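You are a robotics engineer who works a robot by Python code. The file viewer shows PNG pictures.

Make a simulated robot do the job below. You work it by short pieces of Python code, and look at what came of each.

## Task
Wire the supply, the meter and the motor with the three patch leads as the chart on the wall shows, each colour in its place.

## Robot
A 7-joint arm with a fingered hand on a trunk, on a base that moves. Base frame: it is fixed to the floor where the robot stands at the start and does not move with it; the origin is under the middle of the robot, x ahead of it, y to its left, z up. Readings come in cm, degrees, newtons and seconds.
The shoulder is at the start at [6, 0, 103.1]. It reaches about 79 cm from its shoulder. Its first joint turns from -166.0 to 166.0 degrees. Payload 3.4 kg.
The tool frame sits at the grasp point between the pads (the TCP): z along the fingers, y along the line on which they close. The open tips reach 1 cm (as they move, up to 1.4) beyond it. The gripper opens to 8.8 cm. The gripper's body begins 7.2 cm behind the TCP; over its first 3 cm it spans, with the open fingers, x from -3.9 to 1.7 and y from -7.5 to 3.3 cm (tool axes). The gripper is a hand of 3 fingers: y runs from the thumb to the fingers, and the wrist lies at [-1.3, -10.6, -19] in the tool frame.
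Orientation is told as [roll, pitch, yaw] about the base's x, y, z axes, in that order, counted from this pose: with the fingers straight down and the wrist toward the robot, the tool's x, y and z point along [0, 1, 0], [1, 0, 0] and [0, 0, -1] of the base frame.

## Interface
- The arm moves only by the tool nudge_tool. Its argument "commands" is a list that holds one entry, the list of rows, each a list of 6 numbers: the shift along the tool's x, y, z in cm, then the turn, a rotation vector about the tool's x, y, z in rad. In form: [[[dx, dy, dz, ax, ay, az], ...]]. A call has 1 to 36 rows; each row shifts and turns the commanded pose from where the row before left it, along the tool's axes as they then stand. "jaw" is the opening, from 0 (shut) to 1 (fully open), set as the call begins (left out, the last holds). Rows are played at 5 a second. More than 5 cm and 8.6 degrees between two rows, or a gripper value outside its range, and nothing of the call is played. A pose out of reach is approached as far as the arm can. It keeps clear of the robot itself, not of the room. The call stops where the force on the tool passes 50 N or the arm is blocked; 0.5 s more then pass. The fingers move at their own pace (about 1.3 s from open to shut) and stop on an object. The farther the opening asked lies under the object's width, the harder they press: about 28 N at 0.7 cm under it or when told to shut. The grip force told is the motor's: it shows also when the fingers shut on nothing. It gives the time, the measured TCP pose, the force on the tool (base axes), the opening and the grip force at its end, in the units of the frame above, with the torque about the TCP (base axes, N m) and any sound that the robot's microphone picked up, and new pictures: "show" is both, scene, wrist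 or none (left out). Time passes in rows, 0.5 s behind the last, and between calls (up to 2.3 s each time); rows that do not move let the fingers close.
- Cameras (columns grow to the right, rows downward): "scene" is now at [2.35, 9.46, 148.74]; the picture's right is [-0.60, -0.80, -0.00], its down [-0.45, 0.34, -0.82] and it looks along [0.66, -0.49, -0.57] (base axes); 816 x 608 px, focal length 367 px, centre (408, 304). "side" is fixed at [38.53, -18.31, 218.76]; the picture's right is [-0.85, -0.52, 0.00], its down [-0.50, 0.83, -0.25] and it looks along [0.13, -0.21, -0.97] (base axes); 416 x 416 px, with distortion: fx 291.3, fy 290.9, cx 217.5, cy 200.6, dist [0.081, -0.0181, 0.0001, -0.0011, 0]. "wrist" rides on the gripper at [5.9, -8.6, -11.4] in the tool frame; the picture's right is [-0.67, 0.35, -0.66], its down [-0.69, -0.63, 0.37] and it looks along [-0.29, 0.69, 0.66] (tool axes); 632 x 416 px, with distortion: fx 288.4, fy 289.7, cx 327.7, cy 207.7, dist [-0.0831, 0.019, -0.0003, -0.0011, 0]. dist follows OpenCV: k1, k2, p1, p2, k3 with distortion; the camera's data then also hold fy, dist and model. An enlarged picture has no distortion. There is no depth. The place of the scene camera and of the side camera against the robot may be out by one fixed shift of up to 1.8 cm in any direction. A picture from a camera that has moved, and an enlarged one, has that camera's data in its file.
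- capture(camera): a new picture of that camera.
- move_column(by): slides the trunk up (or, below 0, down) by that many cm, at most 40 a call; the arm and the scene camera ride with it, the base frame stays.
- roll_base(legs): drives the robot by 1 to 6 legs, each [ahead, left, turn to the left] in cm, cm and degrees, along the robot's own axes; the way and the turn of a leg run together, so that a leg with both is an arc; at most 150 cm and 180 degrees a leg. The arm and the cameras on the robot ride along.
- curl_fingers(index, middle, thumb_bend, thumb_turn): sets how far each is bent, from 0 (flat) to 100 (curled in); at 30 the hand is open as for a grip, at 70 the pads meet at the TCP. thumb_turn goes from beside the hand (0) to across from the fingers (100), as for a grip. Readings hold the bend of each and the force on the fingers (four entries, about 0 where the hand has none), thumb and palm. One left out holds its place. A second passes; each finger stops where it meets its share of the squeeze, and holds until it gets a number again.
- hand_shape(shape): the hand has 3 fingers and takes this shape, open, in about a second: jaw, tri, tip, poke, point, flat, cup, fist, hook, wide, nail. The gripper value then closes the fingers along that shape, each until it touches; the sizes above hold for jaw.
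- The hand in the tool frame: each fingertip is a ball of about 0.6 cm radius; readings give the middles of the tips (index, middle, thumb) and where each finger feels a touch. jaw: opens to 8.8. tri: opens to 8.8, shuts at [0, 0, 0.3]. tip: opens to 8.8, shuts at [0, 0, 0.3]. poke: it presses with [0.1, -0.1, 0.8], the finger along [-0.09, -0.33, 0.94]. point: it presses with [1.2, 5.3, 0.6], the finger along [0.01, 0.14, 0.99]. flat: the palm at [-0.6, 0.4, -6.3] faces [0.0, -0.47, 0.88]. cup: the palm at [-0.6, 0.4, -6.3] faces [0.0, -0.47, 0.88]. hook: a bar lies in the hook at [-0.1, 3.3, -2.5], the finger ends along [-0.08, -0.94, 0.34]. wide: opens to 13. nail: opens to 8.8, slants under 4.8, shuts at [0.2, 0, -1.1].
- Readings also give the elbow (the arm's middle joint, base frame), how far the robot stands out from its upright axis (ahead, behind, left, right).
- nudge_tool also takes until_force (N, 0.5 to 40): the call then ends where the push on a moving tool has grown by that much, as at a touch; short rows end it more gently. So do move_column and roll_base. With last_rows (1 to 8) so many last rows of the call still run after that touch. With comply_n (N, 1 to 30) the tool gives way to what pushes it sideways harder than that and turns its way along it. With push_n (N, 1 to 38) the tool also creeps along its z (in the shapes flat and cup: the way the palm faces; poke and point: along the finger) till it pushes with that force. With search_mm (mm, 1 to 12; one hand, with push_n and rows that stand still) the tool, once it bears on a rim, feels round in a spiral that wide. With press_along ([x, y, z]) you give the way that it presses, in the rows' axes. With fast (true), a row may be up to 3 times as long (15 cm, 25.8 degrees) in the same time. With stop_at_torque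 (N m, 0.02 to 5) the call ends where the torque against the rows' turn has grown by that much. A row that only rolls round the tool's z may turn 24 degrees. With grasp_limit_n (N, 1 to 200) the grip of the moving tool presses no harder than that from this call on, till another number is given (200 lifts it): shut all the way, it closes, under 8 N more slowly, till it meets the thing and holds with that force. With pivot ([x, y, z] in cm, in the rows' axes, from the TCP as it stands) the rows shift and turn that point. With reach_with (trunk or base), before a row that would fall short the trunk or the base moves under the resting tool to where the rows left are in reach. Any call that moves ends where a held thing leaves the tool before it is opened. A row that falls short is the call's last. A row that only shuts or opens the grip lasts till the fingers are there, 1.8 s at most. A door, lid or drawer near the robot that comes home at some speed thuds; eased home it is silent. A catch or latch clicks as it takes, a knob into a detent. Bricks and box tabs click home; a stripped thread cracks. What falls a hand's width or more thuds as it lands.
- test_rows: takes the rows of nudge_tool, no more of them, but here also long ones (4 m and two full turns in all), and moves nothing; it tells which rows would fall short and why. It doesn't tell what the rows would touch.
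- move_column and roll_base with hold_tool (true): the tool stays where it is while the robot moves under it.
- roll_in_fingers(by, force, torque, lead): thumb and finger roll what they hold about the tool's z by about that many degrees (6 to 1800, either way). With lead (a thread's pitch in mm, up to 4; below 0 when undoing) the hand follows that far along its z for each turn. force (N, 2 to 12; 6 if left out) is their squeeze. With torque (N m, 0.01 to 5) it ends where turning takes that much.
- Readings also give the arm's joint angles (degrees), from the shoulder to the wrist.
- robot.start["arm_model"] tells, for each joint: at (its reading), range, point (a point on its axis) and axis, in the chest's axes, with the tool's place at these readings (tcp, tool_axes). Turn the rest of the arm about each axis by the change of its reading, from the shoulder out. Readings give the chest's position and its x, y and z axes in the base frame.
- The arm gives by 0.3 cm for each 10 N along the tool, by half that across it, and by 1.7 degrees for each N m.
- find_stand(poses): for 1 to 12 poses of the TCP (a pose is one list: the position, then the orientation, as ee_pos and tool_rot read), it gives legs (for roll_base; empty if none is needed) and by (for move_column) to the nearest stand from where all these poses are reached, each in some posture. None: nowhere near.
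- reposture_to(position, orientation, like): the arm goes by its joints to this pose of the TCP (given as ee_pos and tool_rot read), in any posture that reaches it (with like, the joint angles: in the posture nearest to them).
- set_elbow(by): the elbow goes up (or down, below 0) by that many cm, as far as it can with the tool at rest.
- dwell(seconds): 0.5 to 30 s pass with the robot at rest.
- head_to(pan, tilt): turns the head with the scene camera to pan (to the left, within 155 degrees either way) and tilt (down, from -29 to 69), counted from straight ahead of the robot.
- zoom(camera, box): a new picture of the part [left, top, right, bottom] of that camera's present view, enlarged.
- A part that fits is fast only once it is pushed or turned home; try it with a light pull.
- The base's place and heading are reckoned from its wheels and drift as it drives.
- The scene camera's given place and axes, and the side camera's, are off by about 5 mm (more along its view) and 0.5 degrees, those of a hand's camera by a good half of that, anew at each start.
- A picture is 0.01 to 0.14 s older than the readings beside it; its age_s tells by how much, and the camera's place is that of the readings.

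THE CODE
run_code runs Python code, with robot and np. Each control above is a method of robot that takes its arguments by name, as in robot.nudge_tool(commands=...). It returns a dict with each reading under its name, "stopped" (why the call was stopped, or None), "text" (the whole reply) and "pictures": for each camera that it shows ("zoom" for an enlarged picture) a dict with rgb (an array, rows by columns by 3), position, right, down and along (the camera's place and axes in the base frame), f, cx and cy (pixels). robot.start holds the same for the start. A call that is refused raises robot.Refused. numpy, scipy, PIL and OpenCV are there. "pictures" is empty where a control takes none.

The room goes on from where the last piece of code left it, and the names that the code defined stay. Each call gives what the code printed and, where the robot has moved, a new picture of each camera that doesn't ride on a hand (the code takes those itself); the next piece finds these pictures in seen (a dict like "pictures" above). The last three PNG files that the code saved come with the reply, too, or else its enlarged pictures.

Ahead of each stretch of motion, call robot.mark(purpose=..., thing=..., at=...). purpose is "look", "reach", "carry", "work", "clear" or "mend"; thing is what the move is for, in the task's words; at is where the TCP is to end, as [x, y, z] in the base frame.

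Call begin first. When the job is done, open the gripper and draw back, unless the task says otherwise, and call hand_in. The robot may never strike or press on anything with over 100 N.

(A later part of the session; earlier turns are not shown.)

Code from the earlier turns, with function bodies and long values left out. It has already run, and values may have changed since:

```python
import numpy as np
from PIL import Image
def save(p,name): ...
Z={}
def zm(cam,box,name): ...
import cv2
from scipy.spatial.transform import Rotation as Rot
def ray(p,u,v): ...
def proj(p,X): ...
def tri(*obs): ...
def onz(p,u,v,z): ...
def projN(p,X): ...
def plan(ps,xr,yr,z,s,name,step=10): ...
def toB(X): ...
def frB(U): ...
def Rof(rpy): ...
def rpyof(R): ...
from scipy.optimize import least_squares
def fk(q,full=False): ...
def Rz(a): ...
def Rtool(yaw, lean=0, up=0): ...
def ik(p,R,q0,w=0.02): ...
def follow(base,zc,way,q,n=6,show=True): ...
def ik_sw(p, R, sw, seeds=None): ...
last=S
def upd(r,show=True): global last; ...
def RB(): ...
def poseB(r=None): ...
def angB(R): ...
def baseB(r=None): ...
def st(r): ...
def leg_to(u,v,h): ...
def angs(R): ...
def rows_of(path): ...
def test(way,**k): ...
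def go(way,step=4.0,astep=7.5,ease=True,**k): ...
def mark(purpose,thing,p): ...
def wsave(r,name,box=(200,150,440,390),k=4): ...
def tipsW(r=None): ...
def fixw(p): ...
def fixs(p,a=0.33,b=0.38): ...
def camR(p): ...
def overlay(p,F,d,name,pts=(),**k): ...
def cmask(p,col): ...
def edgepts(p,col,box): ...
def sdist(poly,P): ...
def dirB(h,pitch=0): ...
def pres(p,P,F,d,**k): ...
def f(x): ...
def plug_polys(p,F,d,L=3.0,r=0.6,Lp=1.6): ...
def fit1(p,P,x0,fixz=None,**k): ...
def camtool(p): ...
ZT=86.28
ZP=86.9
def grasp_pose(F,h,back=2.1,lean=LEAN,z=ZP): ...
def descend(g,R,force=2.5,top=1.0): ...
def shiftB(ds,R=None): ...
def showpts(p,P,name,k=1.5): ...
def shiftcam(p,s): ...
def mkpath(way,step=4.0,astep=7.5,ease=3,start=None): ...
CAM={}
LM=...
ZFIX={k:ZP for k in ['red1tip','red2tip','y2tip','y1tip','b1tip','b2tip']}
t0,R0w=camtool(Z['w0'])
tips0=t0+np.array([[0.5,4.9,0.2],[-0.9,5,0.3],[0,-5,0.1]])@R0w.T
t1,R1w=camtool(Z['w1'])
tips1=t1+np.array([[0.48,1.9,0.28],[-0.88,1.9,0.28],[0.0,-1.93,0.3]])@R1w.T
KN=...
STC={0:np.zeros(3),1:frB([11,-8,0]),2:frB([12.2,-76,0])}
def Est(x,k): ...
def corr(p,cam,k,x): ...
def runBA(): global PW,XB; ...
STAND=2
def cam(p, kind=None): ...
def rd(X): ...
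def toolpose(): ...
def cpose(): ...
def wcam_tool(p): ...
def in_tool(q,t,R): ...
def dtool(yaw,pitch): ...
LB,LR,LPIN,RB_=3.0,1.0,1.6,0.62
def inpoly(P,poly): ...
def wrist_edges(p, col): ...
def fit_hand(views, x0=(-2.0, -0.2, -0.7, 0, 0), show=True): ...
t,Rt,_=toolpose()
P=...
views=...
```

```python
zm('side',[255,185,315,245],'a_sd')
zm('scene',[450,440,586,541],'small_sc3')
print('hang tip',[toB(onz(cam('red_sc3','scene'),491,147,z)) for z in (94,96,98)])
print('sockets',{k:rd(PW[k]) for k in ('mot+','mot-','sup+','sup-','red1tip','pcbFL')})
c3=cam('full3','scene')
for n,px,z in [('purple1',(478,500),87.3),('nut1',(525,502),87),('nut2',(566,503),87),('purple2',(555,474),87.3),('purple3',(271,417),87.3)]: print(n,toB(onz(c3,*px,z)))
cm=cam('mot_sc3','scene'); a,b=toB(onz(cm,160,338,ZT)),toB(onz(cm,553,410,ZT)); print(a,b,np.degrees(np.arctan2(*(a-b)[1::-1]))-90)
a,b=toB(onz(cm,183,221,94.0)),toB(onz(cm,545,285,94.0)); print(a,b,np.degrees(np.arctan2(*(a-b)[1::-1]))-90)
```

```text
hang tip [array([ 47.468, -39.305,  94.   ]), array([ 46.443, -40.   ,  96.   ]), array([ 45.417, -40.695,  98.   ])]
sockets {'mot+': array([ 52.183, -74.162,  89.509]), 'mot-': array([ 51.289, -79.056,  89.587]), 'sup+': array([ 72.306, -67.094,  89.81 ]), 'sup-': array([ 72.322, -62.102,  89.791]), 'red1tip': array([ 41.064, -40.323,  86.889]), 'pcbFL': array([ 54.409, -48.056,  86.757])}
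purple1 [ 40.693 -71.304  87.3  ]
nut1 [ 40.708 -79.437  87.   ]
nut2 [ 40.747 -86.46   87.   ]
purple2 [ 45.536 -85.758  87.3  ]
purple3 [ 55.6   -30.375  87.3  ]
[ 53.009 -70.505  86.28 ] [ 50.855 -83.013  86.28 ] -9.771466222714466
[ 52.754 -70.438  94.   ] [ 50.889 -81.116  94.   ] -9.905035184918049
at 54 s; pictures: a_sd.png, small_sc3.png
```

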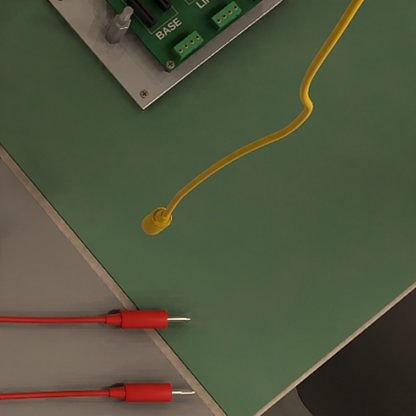

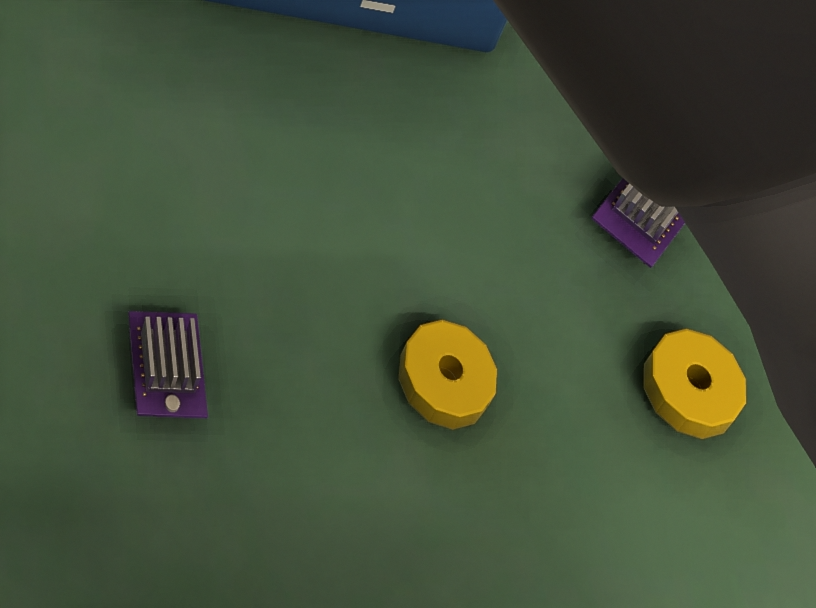

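```python
W=[((53,-43.3,131.3),(46,2,30)),((48.5,-48,124),(52,1,22)),((43,-55,114),(62,0,10)),((42,-63.5,103),(73,-3,0))]
test(W,step=2.2)
q=follow((12.2,-76),111,[((50.2,-43.8,141),(45,3,35))]+W+[((45.5,-73.2,89),(80,-9,0))],np.array(last['joint angles']))
```

```text
24 rows
every row is in reach
fingertips at the last pose, as now bent (base frame): [[17.5, -73.4, 104.0], [17.9, -74.9, 107.9], [16.4, -74.9, 104.1]]
[ 50.2 -43.8 141. ] [45.  3. 35.] err 0.00 q [ -5. -16.  29.  84.  18.  38. -13.] elb [ 14. -75. 137.] wr [ 37. -58. 151.]
[ 53.  -43.3 131.3] [46.  2. 30.] err 0.00 q [ -9. -13.  26.  98.  24.  28. -22.] elb [ 15. -75. 137.] wr [ 40. -57. 142.]
[ 48.5 -48.  124. ] [52.  1. 22.] err 0.00 q [-19. -22.  12. 116.  39.  34. -42.] elb [ 12. -78. 136.] wr [ 39. -62. 138.]
[ 43. -55. 114.] [62.  0. 10.] err 0.00 q [-23. -30.  -0. 134.  42.  44. -61.] elb [  9. -80. 135.] wr [ 38. -68. 131.]
[ 42.  -63.5 103. ] [73. -3.  0.] err 0.00 q [-23. -18. -17. 143.  40.  49. -91.] elb [ 14. -79. 137.] wr [ 41. -74. 122.]
[ 45.5 -73.2  89. ] [80. -9.  0.] err 0.00 q [  -8.   25.  -25.  130.   58.   59. -138.] elb [ 32. -75. 133.] wr [ 48. -84. 108.]
at 54 s; pictures: scene, side
```

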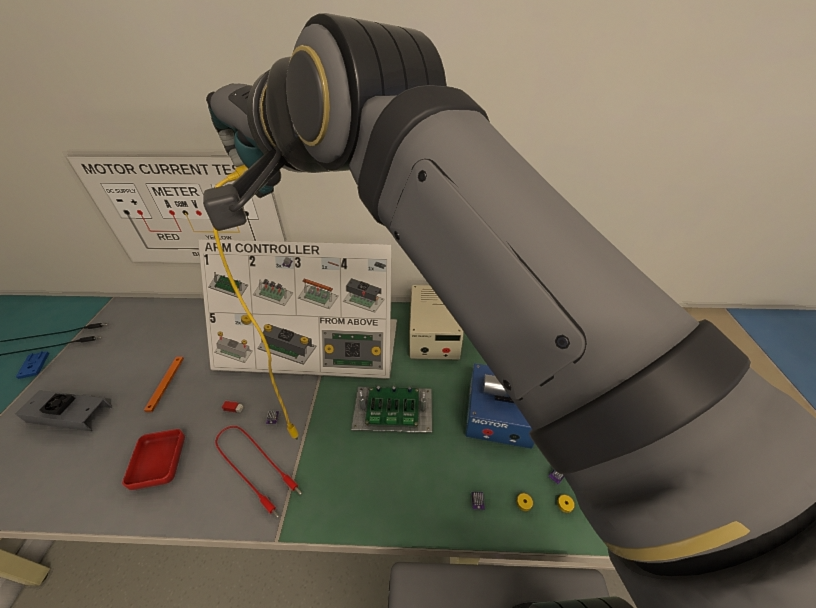

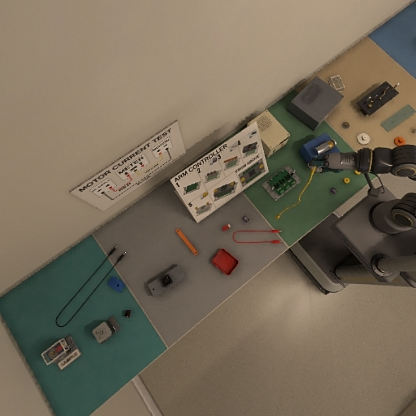

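```python
mark('carry','yellow lead, first plug to motor +',(50.1,-73.7,88.8))
r=go(W,step=2.2,ease=(4,3),show='wrist'); wsave(r,'w14'); print(r['finger forces'])
```

```text
t 59.5 stop None | B [ 41.916 -63.619 102.98 ] xaxis [-0.954  0.294  0.056] zaxis [-0.054  0.015 -0.998] | F(B) [0.469 0.173 0.5  ] gap 0.51 gf 11.6
   q [-24.4, -18.2, -18.3, 142.4, 40.0, 49.2, -90.8] elb [ 13.957 -79.176 136.97 ] chest [ 12.183 -75.994 111.01 ] 0.0028849689324204064
   rows 25 target [ 42.  -63.5 103. ] ang [72.901 -3.2   -0.1  ]
[11.6, 0.1, 0.0, 0.0, 11.8, 0.1]
at 60 s; pictures: scene, side, w14.png
```

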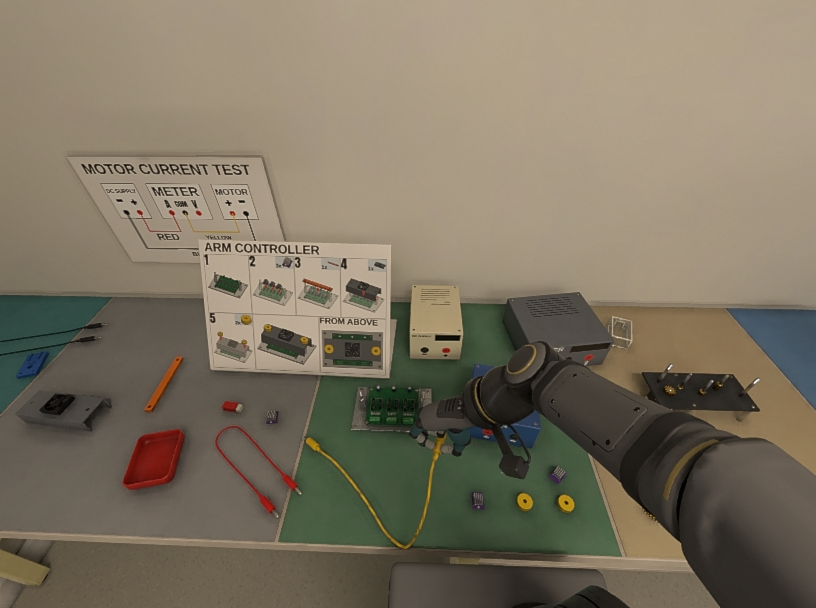

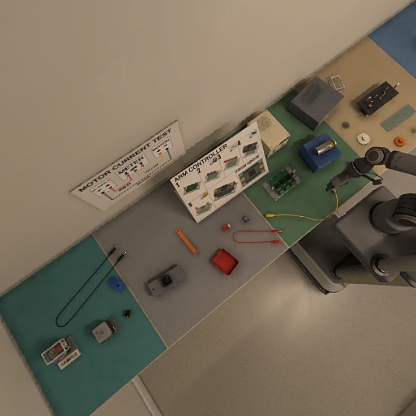

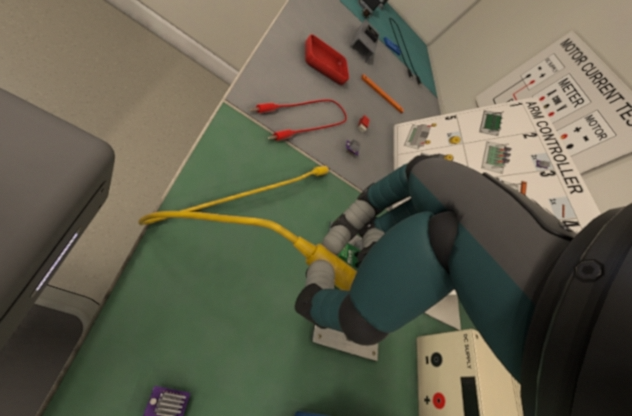

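```python
zm('wrist',[285,222,365,302],'w14z3'); zm('scene',[400,400,490,467],'h_sc'); zm('side',[322,170,362,210],'h_sd')
zm('scene',[495,285,631,386],'met_sc3')
showpts(Z['h_sd'],np.zeros((0,2)),'a.png',2); save(Z['h_sc'],'b.png'); save(Z['met_sc3'],'c.png')
```

```text
at 63 s; pictures: a.png, b.png, c.png
```

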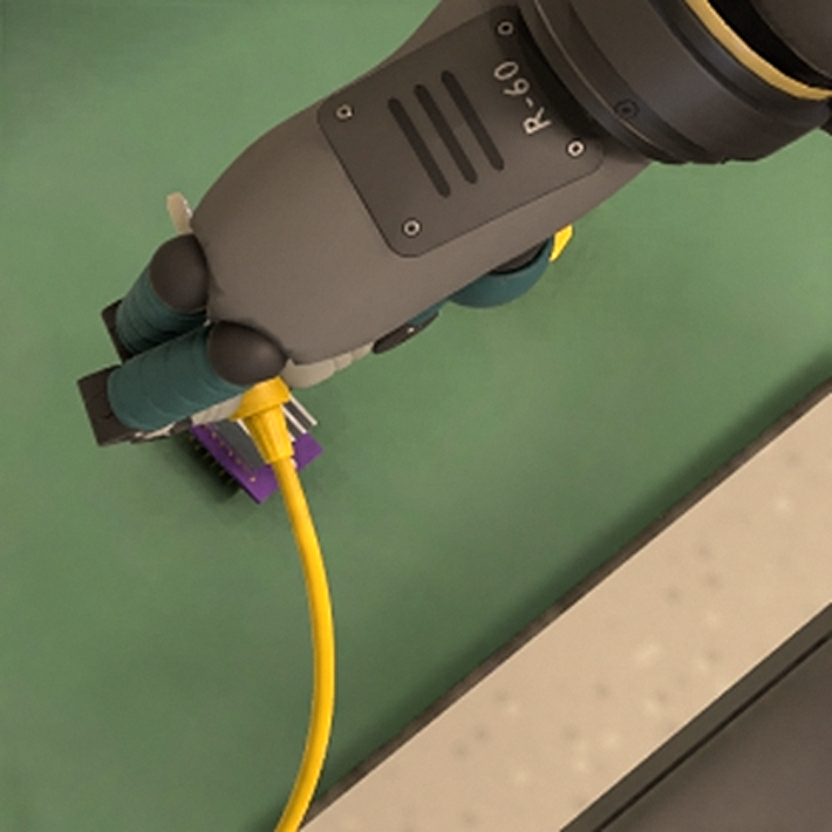

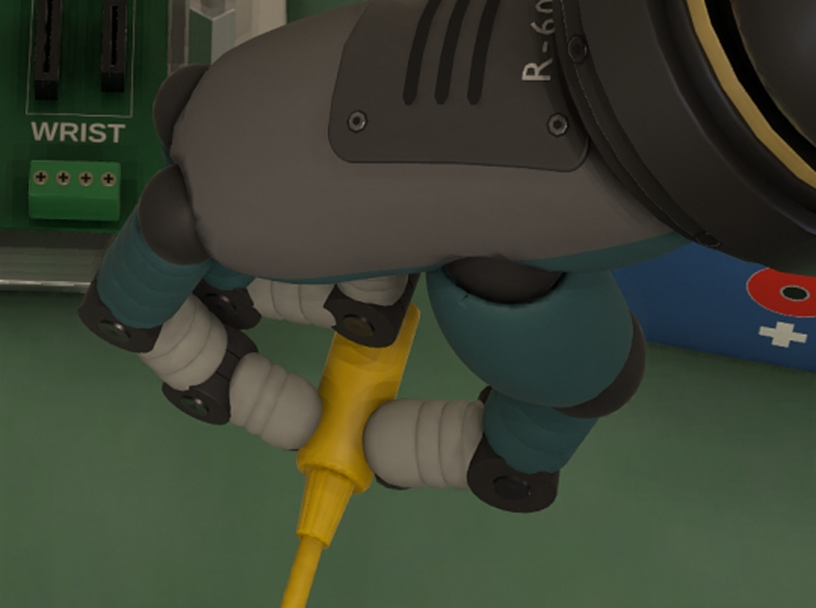

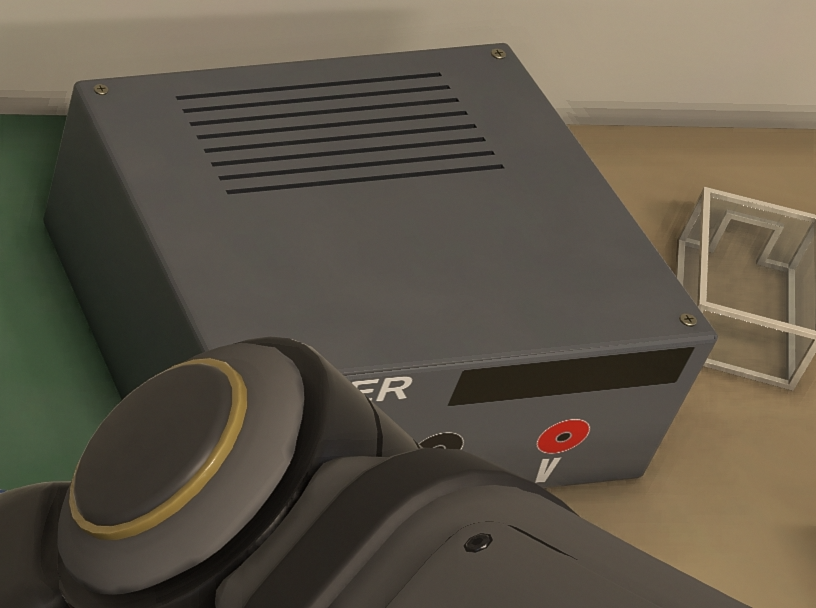

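```python
def near_model(q,P,F,d,tol=5):
    return P[np.abs(pres(q,P,F,d,L=LB,r=RB_))<tol]
def hand_edges(name,col,F,d,q,tol=(9,5)):
    p=Z[name]; P=edgepts(p,col,(0,0,2000,2000)); P=near_model(q,P,F,d,tol[0])
    # drop outline points that border on a finger (occlusion): keep those whose outline runs along the model's
    return P
t,Rt,_=toolpose()
qw=wcam_tool(Z['w14z3']); qs=in_tool(cam('h_sc','scene'),t,Rt); qd=in_tool(cam('h_sd','side'),t,Rt)
Pw=edgepts(Z['w14z3'],'y',(0,0,632,415)); Pw=Pw[inpoly(Pw,[(185,55),(310,100),(300,125),(230,225),(205,215),(155,110)])|inpoly(Pw,[(378,160),(480,250),(465,285),(370,185)])|inpoly(Pw,[(370,318),(394,336),(388,352),(366,335)])]
Ps=edgepts(Z['h_sc'],'y',(280,300,430,535)); Ps=Ps[inpoly(Ps,[(315,385),(330,340),(340,345),(325,388)])|inpoly(Ps,[(392,392),(410,320),(425,322),(403,395)])|(Ps[:,1]>455)]
views=[(qw,Pw,[],0.03),(qd,None,[(LPIN,88,97),(-LB-LR,140,230)],0.2),(qs,Ps,[(-LB-LR,314,541)],0.12)]
Fh,dh=fit_hand(views)
```

```text
front [-2.016 -0.249 -1.313] yaw,pitch [-1.431 11.722] tip [-3.582 -0.288 -1.638] offs [-0.001 -0.    -0.019 -0.008 -0.014 -0.001] sd [0.045 0.064 0.083 0.355 0.623] cost 15.19664370907697
at 66 s; pictures: fit.png
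```

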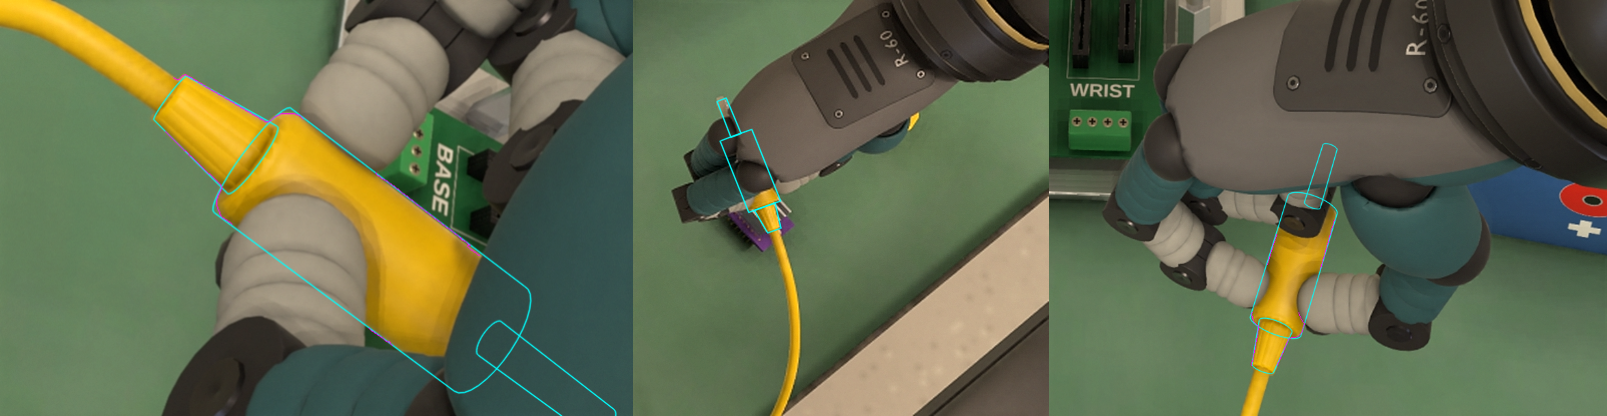

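```python
def hd(h): return np.array([np.cos(np.radians(h)),np.sin(np.radians(h)),0])
def tcp_for(T,ang,pt): return np.array(T)-Rtool(*ang)@pt
SOCK=rd(PW['mot+']); HS=-9.9
tipT=Fh+LPIN*dh; A=(81.4,-8,0); print('pin dir',Rtool(*A)@dh,hd(HS))
g=tcp_for(SOCK-1.0*hd(HS),A,tipT); print(g)
W=[(g+np.array([-3.2,2.8,5.5]),(78,-6,0)),(g-1.2*hd(HS)+[0,0,0.6],A),(g,A)]
r=go(W,step=2.0,show='wrist'); wsave(r,'w15')
zm('wrist',[285,222,365,302],'w15z3'); zm('scene',[440,405,540,480],'h_sc'); zm('side',[308,152,338,182],'h_sd')
showpts(Z['h_sd'],np.zeros((0,2)),'a.png',2); save(Z['h_sc'],'b.png'); save(Z['w15'],'c.png')
```

```text
pin dir [ 0.983 -0.173  0.065] [ 0.985 -0.172  0.   ]
[ 47.507 -73.141  88.385]
t 69.3 stop None | B [ 47.573 -73.234  88.35 ] xaxis [-0.979  0.151  0.136] zaxis [-0.134  0.022 -0.991] | F(B) [0.202 0.608 0.8  ] gap 0.51 gf 12.2
   q [-11.6, 30.0, -27.7, 124.8, 60.7, 61.0, -139.6] elb [ 33.665 -74.519 132.05 ] chest [ 12.173 -75.997 111.06 ] 0.0028849689324204064
   rows 12 target [ 47.507 -73.141  88.385] ang [81.201 -7.8    0.1  ]
at 69 s; pictures: scene, side, a.png, b.png, c.png
```

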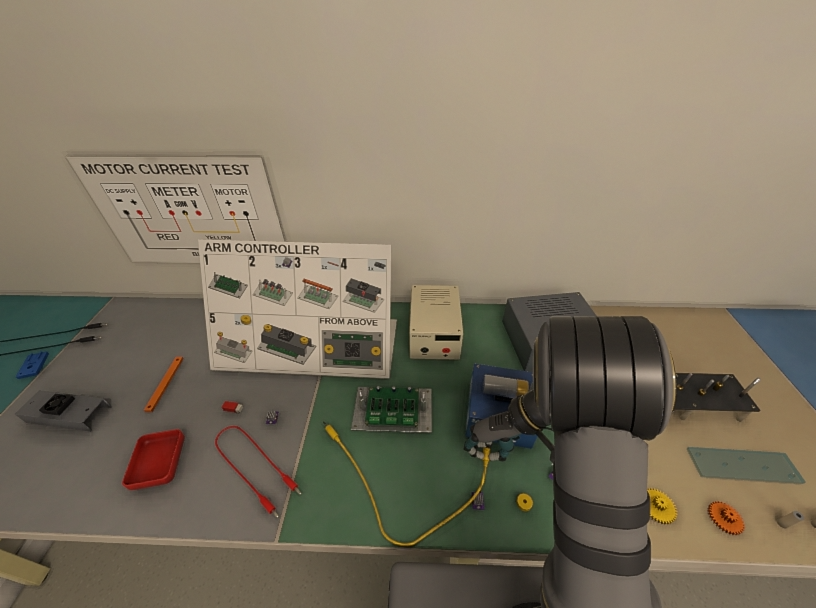

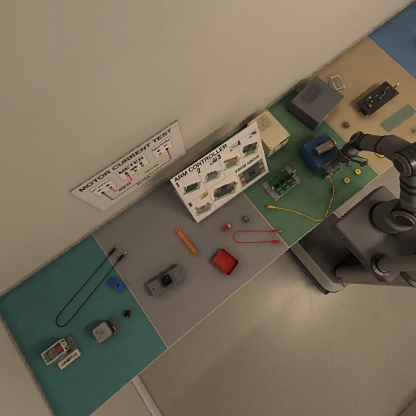

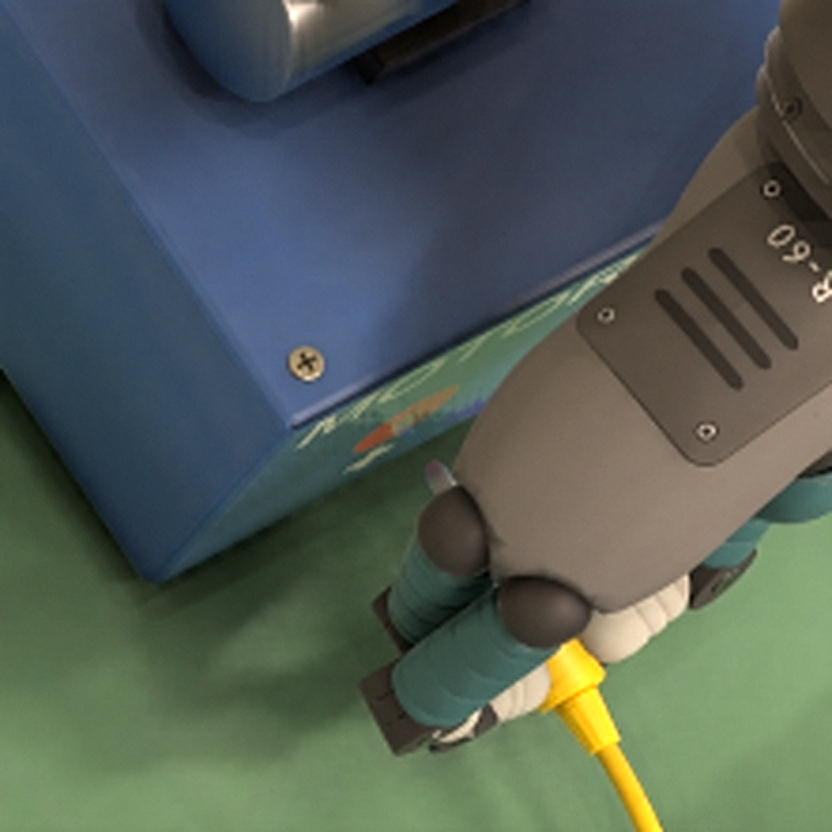

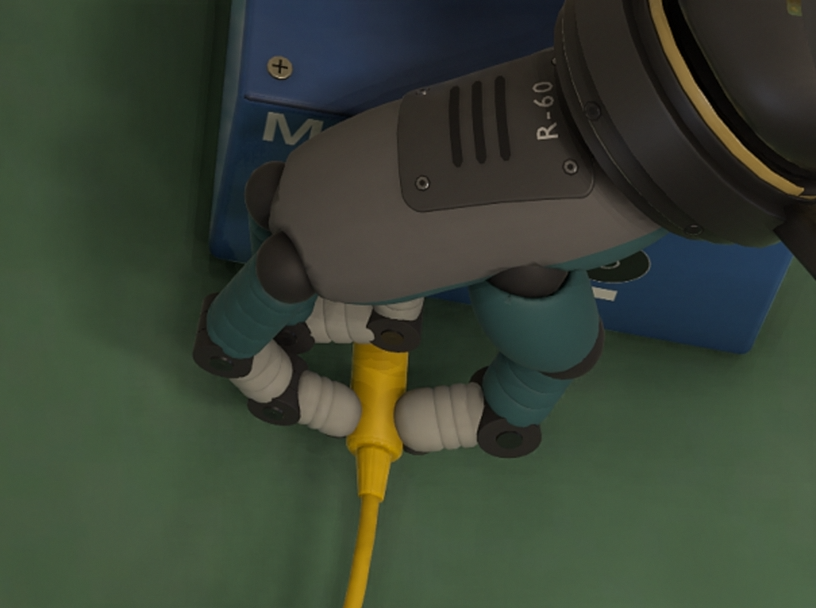

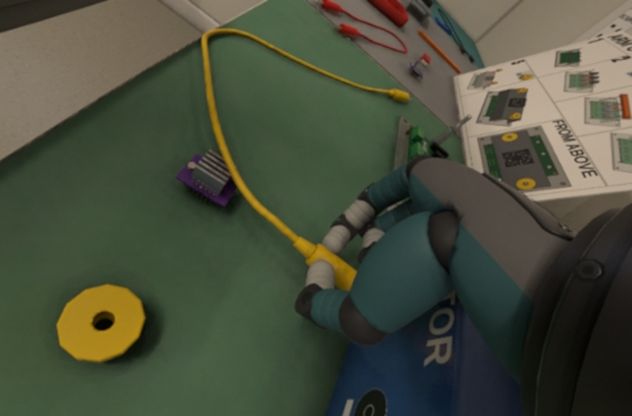

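```python
t,Rt,_=toolpose()
qw=wcam_tool(Z['w15z3']); qs=in_tool(cam('h_sc','scene'),t,Rt); qd=in_tool(cam('h_sd','side'),t,Rt)
def WE(name,col):
    Pw=edgepts(Z[name],col,(0,0,632,415))
    return Pw[inpoly(Pw,[(185,55),(310,100),(300,125),(230,225),(205,215),(155,110)])|inpoly(Pw,[(378,160),(480,250),(465,285),(370,185)])|inpoly(Pw,[(370,318),(394,336),(388,352),(366,335)])]
Ps=edgepts(Z['h_sc'],'y',(330,350,430,490)); Ps=Ps[((Ps[:,1]>357)&(Ps[:,1]<388))|(Ps[:,1]>445)]
views=[(qw,WE('w15z3','y'),[],0.03),(qd,None,[(LPIN,216.3,231),(-LB-LR,303,374.5)],0.2),(qs,Ps,[(-LB-LR,371,497)],0.12)]
Fh,dh=fit_hand(views)
cs,cd=cam('h_sc','scene'),cam('h_sd','side')
print('screw scene',proj(cs,frB(rd(PW['motFL']))),'(280,68) side',proj(cd,frB(rd(PW['motFL']))),'(153.3,181.5)  socket side',proj(cd,frB(SOCK)),'(203.5,209.5)')
def rel(X,S_,h): return Rz(-h)@(np.array(X)-S_)
tipB=toB(t+Rt@(Fh+LPIN*dh)); print('tip rel socket (along,left,up)',rel(tipB,SOCK,HS),'dir',Rz(-HS)@toB(Rt@dh))
```

```text
front [-2.014 -0.261 -1.345] yaw,pitch [-1.912 12.344] tip [-3.576 -0.313 -1.687] offs [-0.005  0.001 -0.019  0.    -0.061 -0.065] sd [0.045 0.064 0.081 0.377 0.581] cost 6.78522309279238
screw scene [280.169  66.761] (280,68) side [153.908 182.596] (153.3,181.5)  socket side [199.919 210.123] (203.5,209.5)
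tip rel socket (along,left,up) [-0.918 -0.07   0.026] dir [ 0.997 -0.013  0.079]
at 69 s; pictures: fit.png
```

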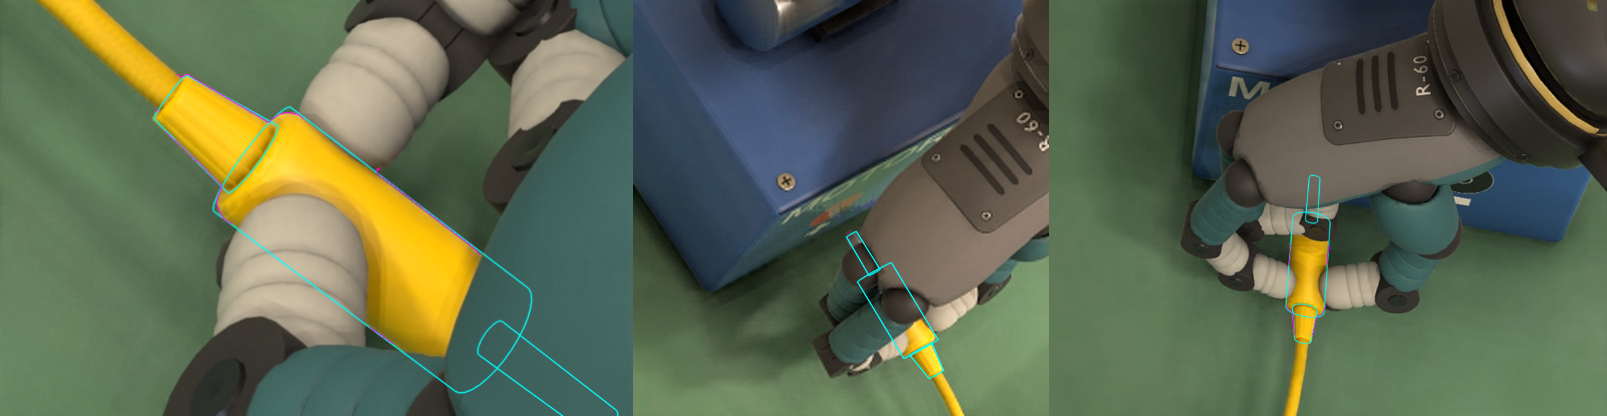

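```python
X,e=tri((cam('mot_sc3','scene'),287,314.5),(cd,203.5+0.6,209.5+1.0)); print(toB(X),e,SOCK)
# tip as the two fixed cameras see it (with their fitted offsets)
S2=toB(X); print('tip rel',rel(tipB,S2,HS))
im=cv2.resize(np.clip(Z['h_sd']['rgb'][180:250,160:250]*1.8,0,255).astype(np.uint8),None,fx=9,fy=9,interpolation=cv2.INTER_CUBIC)
th=np.linspace(0,2*np.pi,60); lf=frB(hd(HS+90))
for S_,col in [(SOCK,(0,255,255)),(S2,(255,255,0))]:
    u,v=projN(cd,frB(S_)+1.0*(np.cos(th)[:,None]*lf+np.sin(th)[:,None]*np.array([0,0,1.])))
    cv2.polylines(im,[np.stack([(u-160+0.5)*9,(v-180+0.5)*9],1).astype(np.int32)],True,col,1)
Image.fromarray(im).save('a.png')
```

```text
[ 52.067 -74.125  89.744] [0.01, 0.01] [ 52.183 -74.162  89.509]
tip rel [-0.798 -0.087 -0.208]
at 69 s; pictures: a.png
```

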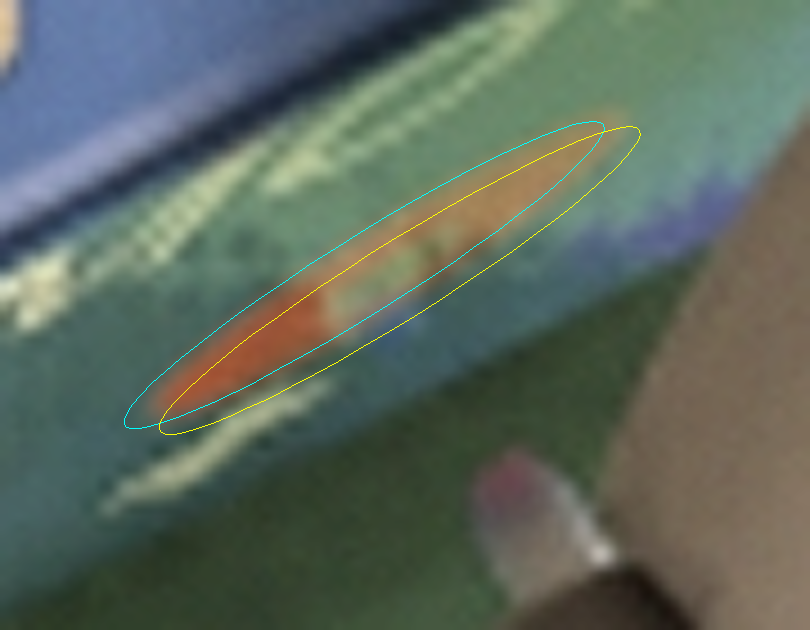

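```python
SOCK=np.array([52.10,-74.14,89.68])
def sockrows(ds,h): return shiftB([Rz(h)@np.array(d,float) for d in ds],cpose()[1])
def tiprel():
    t,Rt,_=toolpose(); return rel(toB(t+Rt@(Fh+LPIN*dh)),SOCK,HS)
mark('work','yellow lead, first plug into motor +',(50.0,-73.6,88.8))
r=upd(robot.nudge_tool(commands=[sockrows([(0.3,0.05,0.13),(0.25,0,0)]+[(0.15,0,0.005)]*8,HS)],until_force=4,show='wrist')); wsave(r,'w16')
print('tip rel',tiprel(),'F',Rz(-HS)@toB(r['force']),r['finger forces'],r.get('touch'))
zm('wrist',[285,222,365,302],'w16z3'); zm('scene',[440,405,540,480],'h_sc'); zm('side',[308,152,338,182],'h_sd')
showpts(Z['h_sd'],np.zeros((0,2)),'a.png',2); save(Z['h_sc'],'b.png'); save(Z['w16z3'],'c.png')
```

```text
t 72.0 stop stopped in row 10: the force on the tool changed by as much as was asked; the commanded pose now lies on the row's line, as far along as the tool got | B [ 48.988 -73.137  88.58 ] xaxis [-0.979  0.151  0.136] zaxis [-0.134  0.024 -0.991] | F(B) [-0.799 -0.722  0.3  ] gap 0.47 gf 12.1
   q [-11.2, 31.4, -27.2, 121.5, 60.3, 62.1, -137.8] elb [ 34.6   -74.567 131.48 ] chest [ 12.164 -76.001 111.06 ] -0.0024886371889110137
tip rel [0.576 0.17  0.056] F [-0.663 -0.849  0.3  ] [11.3, 0.0, 0.0, 0.0, 12.2, 0.0] [[0.17, 0.34, -0.69], None, [0.08, -0.81, -0.72]]
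at 72 s; pictures: scene, side, a.png, b.png, c.png
```

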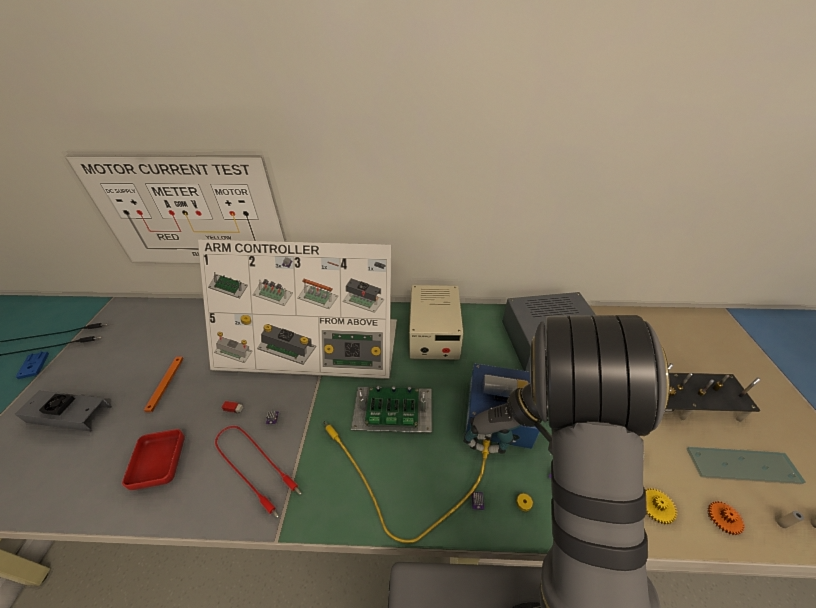

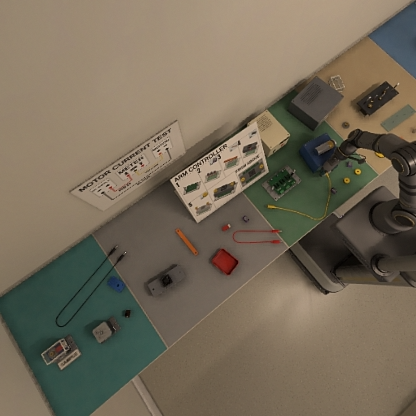

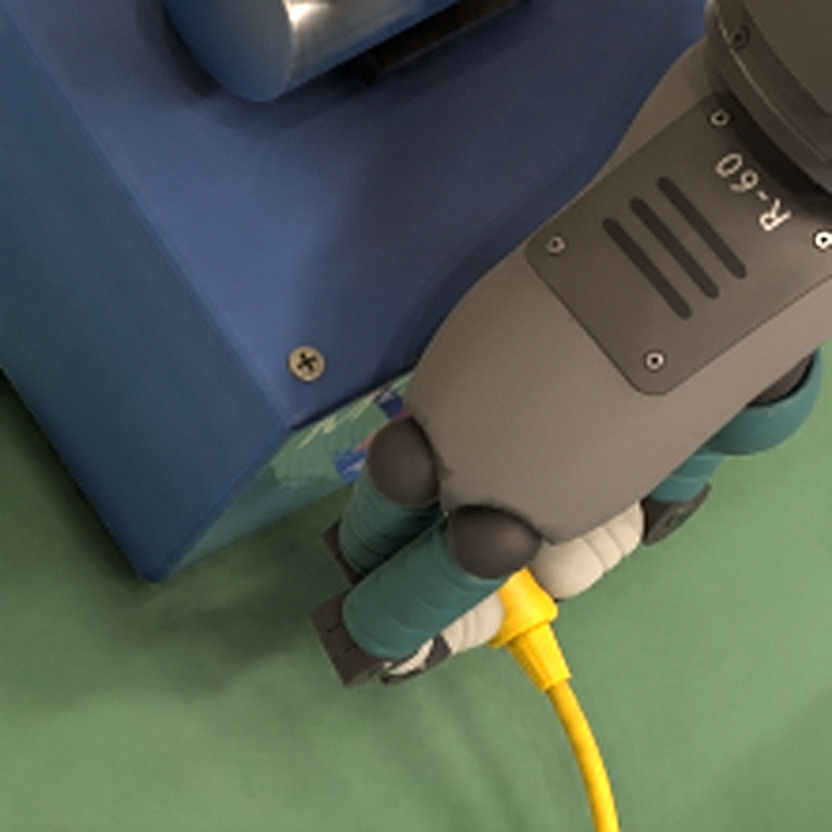

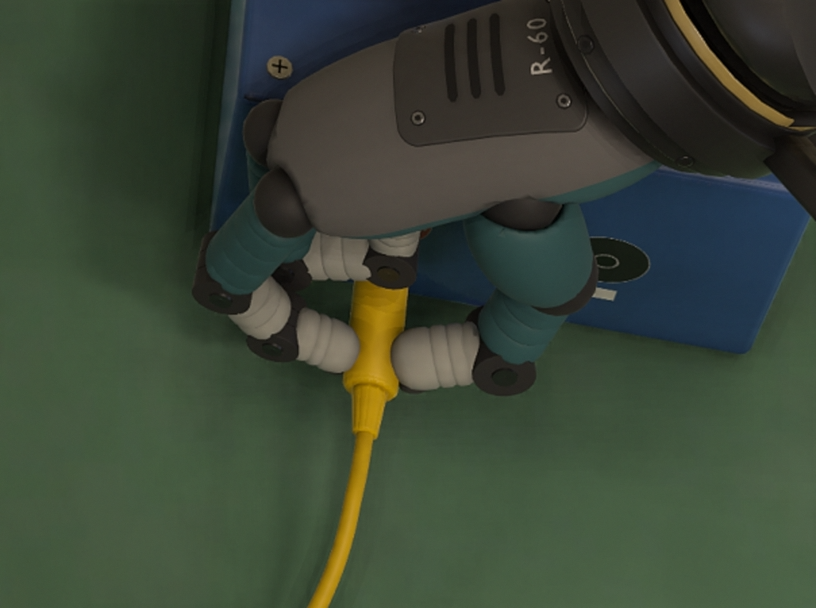

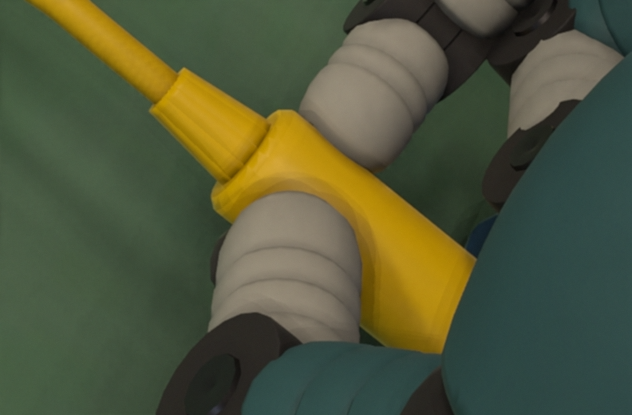

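```python
def pinch_pt(): return Fh-((Fh[0]-0.1)/dh[0])*dh
def prel():
    p,R=cpose(); return rel(p+R@pinch_pt(),SOCK,HS)
def pinch_rows(steps):
    # steps: (pinch position in the socket frame, hand angles)
    p0,R_=cpose(); path=[(p0,R_)]
    for s,a in steps:
        R=Rtool(*a); path.append((SOCK+Rz(HS)@np.array(s,float)-R@pinch_pt(),R))
    return rows_of(path)
p=prel(); print('pinch',pinch_pt(),p,angs(cpose()[1]))
a0=angs(cpose()[1]); back=(Fh[0]-0.1)/dh[0]; print(back)
steps=[]
for i in range(1,6):
    s=i/5; steps.append(((p[0]+0.62*s,p[1]+(0.05-p[1])*s,p[2]+(-0.05-p[2])*s),(a0[0],a0[1]+5*s*s,0)))
r=upd(robot.nudge_tool(commands=[pinch_rows(steps)],until_force=14,show='wrist')); wsave(r,'w17')
print('pinch rel',prel(),'F',Rz(-HS)@toB(r['force']),r['wrist_torque'],r['finger forces'],r.get('touch'))
zm('wrist',[285,222,365,302],'w17z3'); zm('scene',[440,405,540,480],'h_sc'); zm('side',[308,152,338,182],'h_sd')
showpts(Z['h_sd'],np.zeros((0,2)),'a.png',2); save(Z['h_sc'],'b.png'); save(Z['w17z3'],'c.png')
```

```text
pinch [ 0.1   -0.191 -0.882] [-3.177  0.218 -0.246] [81.245 -7.744  0.176]
2.1652932840935004
t 73.4 stop None | B [ 49.388 -73.586  88.81 ] xaxis [-0.988  0.149  0.051] zaxis [-0.05   0.009 -0.999] | F(B) [-4.376  0.3    0.   ] gap 0.51 gf 12.1
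   q [-10.6, 29.0, -26.9, 124.1, 62.4, 58.8, -142.7] elb [ 33.879 -75.239 132.39 ] chest [ 12.161 -76.023 111.02 ] 0.0028849689324204064
pinch rel [-2.767 -0.099 -0.033] F [-4.363 -0.456  0.   ] [-0.06, -0.02, -0.02] [10.4, 0.0, 0.0, 0.1, 11.4, 0.1] [[0.74, 0.34, -0.73], None, [0.33, -0.75, -0.85]]
at 73 s; pictures: scene, side, a.png, b.png, c.png
```

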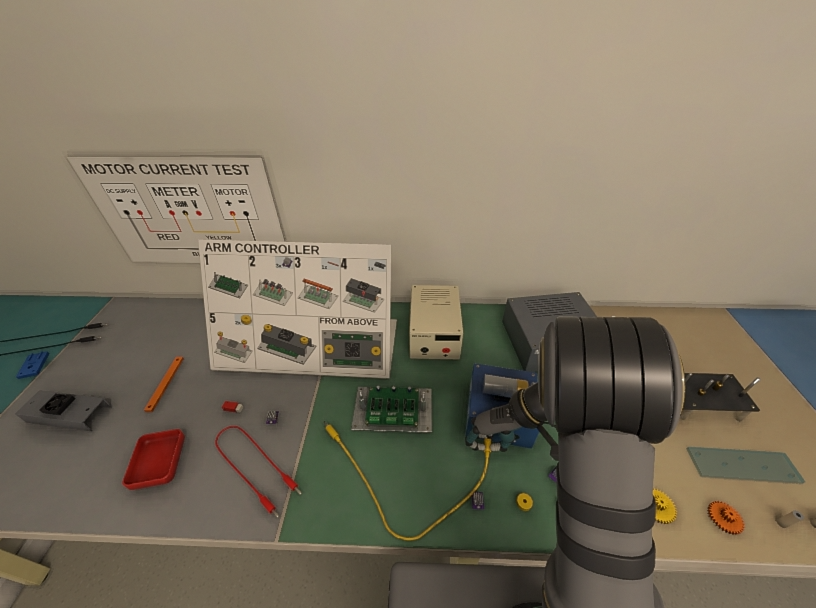

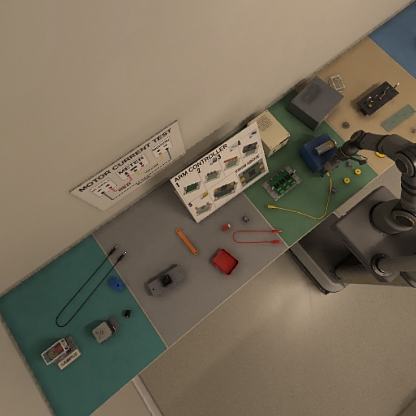

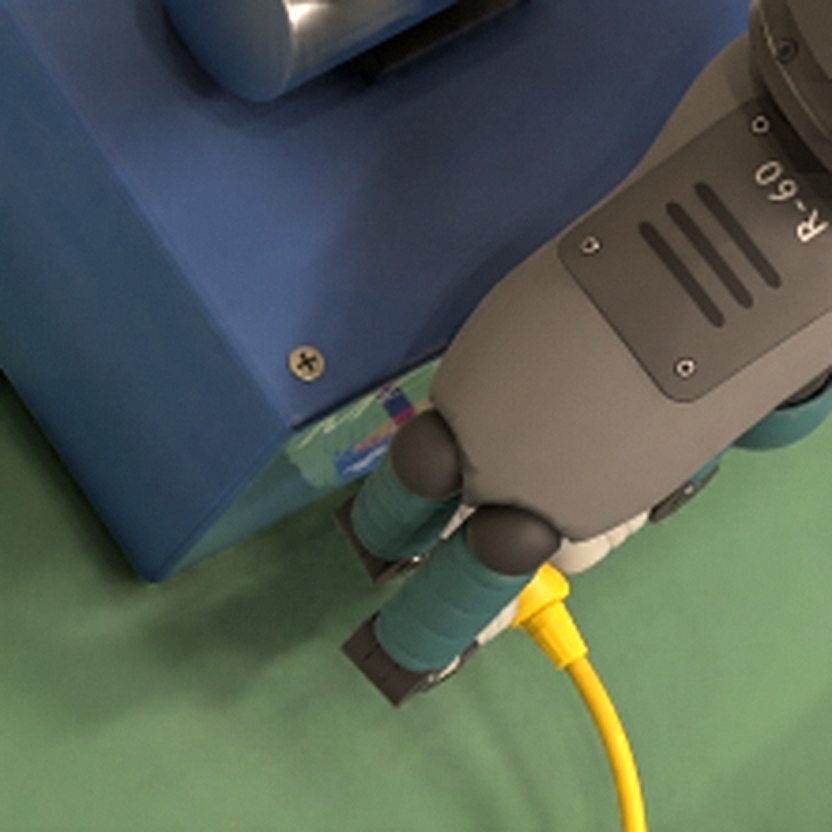

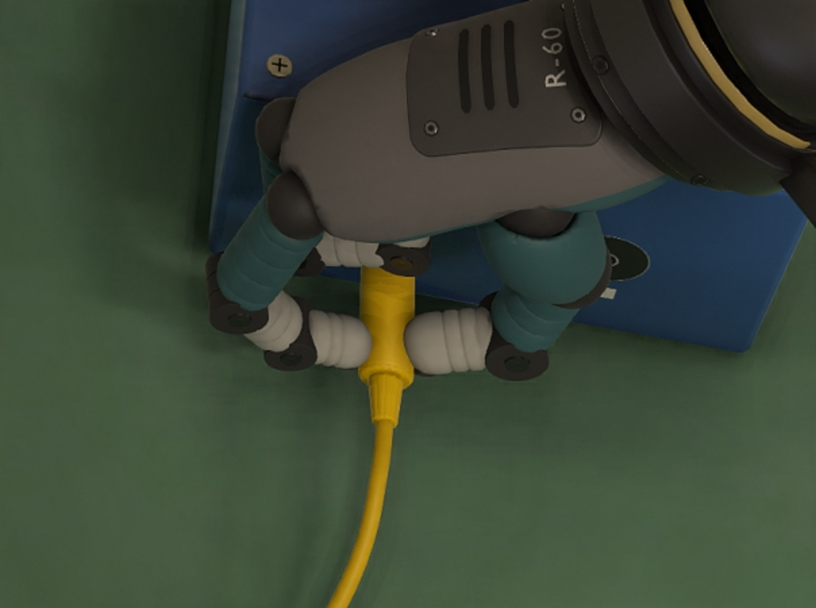

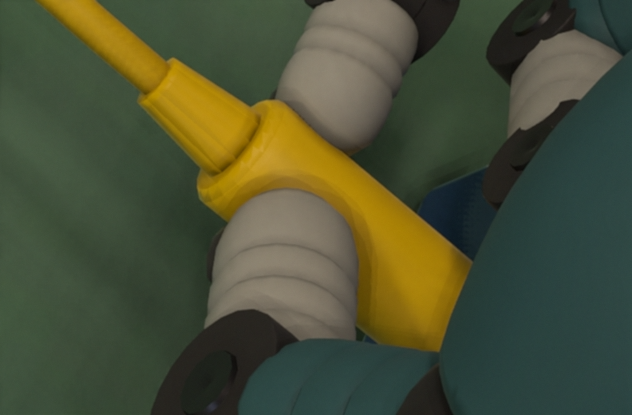

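```python
p=prel(); a0=angs(cpose()[1]); print(p,a0)
steps=[((p[0]+0.5*s,p[1]+0.08*s,p[2]),(a0[0],a0[1]+(3-a0[1])*s,0)) for s in np.linspace(0,1,6)[1:]]
r=upd(robot.nudge_tool(commands=[pinch_rows(steps)],until_force=6,show='wrist')); wsave(r,'w18')
def look_ins(sc,sd,tag):
    print('pinch rel',prel(),'F',Rz(-HS)@toB(last['force']),last['wrist_torque'],last['finger forces'],last.get('touch'),last['fingertips'])
    zm('wrist',[285,222,365,302],tag); zm('scene',sc,'h_sc'); zm('side',sd,'h_sd')
    showpts(Z['h_sd'],np.zeros((0,2)),'a.png',2); save(Z['h_sc'],'b.png'); save(Z[tag],'c.png')
look_ins([440,405,540,480],[308,152,338,182],'w18z3')
```

```text
[-2.767 -0.099 -0.033] [81.415 -2.917  0.155]
t 75.0 stop None | B [ 49.839 -73.536  88.73 ] xaxis [-0.988  0.144 -0.049] zaxis [ 0.048 -0.007 -0.999] | F(B) [-7.519  1.59   0.4  ] gap 0.52 gf 12.1
   q [-10.1, 26.6, -26.0, 127.4, 66.2, 54.8, -149.3] elb [ 32.85  -74.852 132.97 ] chest [ 12.104 -76.012 111.02 ] 0.0028849689324204064
pinch rel [-2.368 -0.007 -0.14 ] F [-7.68   0.274  0.4  ] [-0.03, -0.02, -0.03] [13.4, 0.0, 0.0, 0.1, 12.3, 0.0] [[0.34, 0.42, -0.78], None, [0.29, -0.78, -0.71]] [[0.36, 0.62, -1.06], [-0.83, -0.19, -4.97], [0.4, -1.18, -1.1]]
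at 75 s; pictures: scene, side, a.png, b.png, c.png
```

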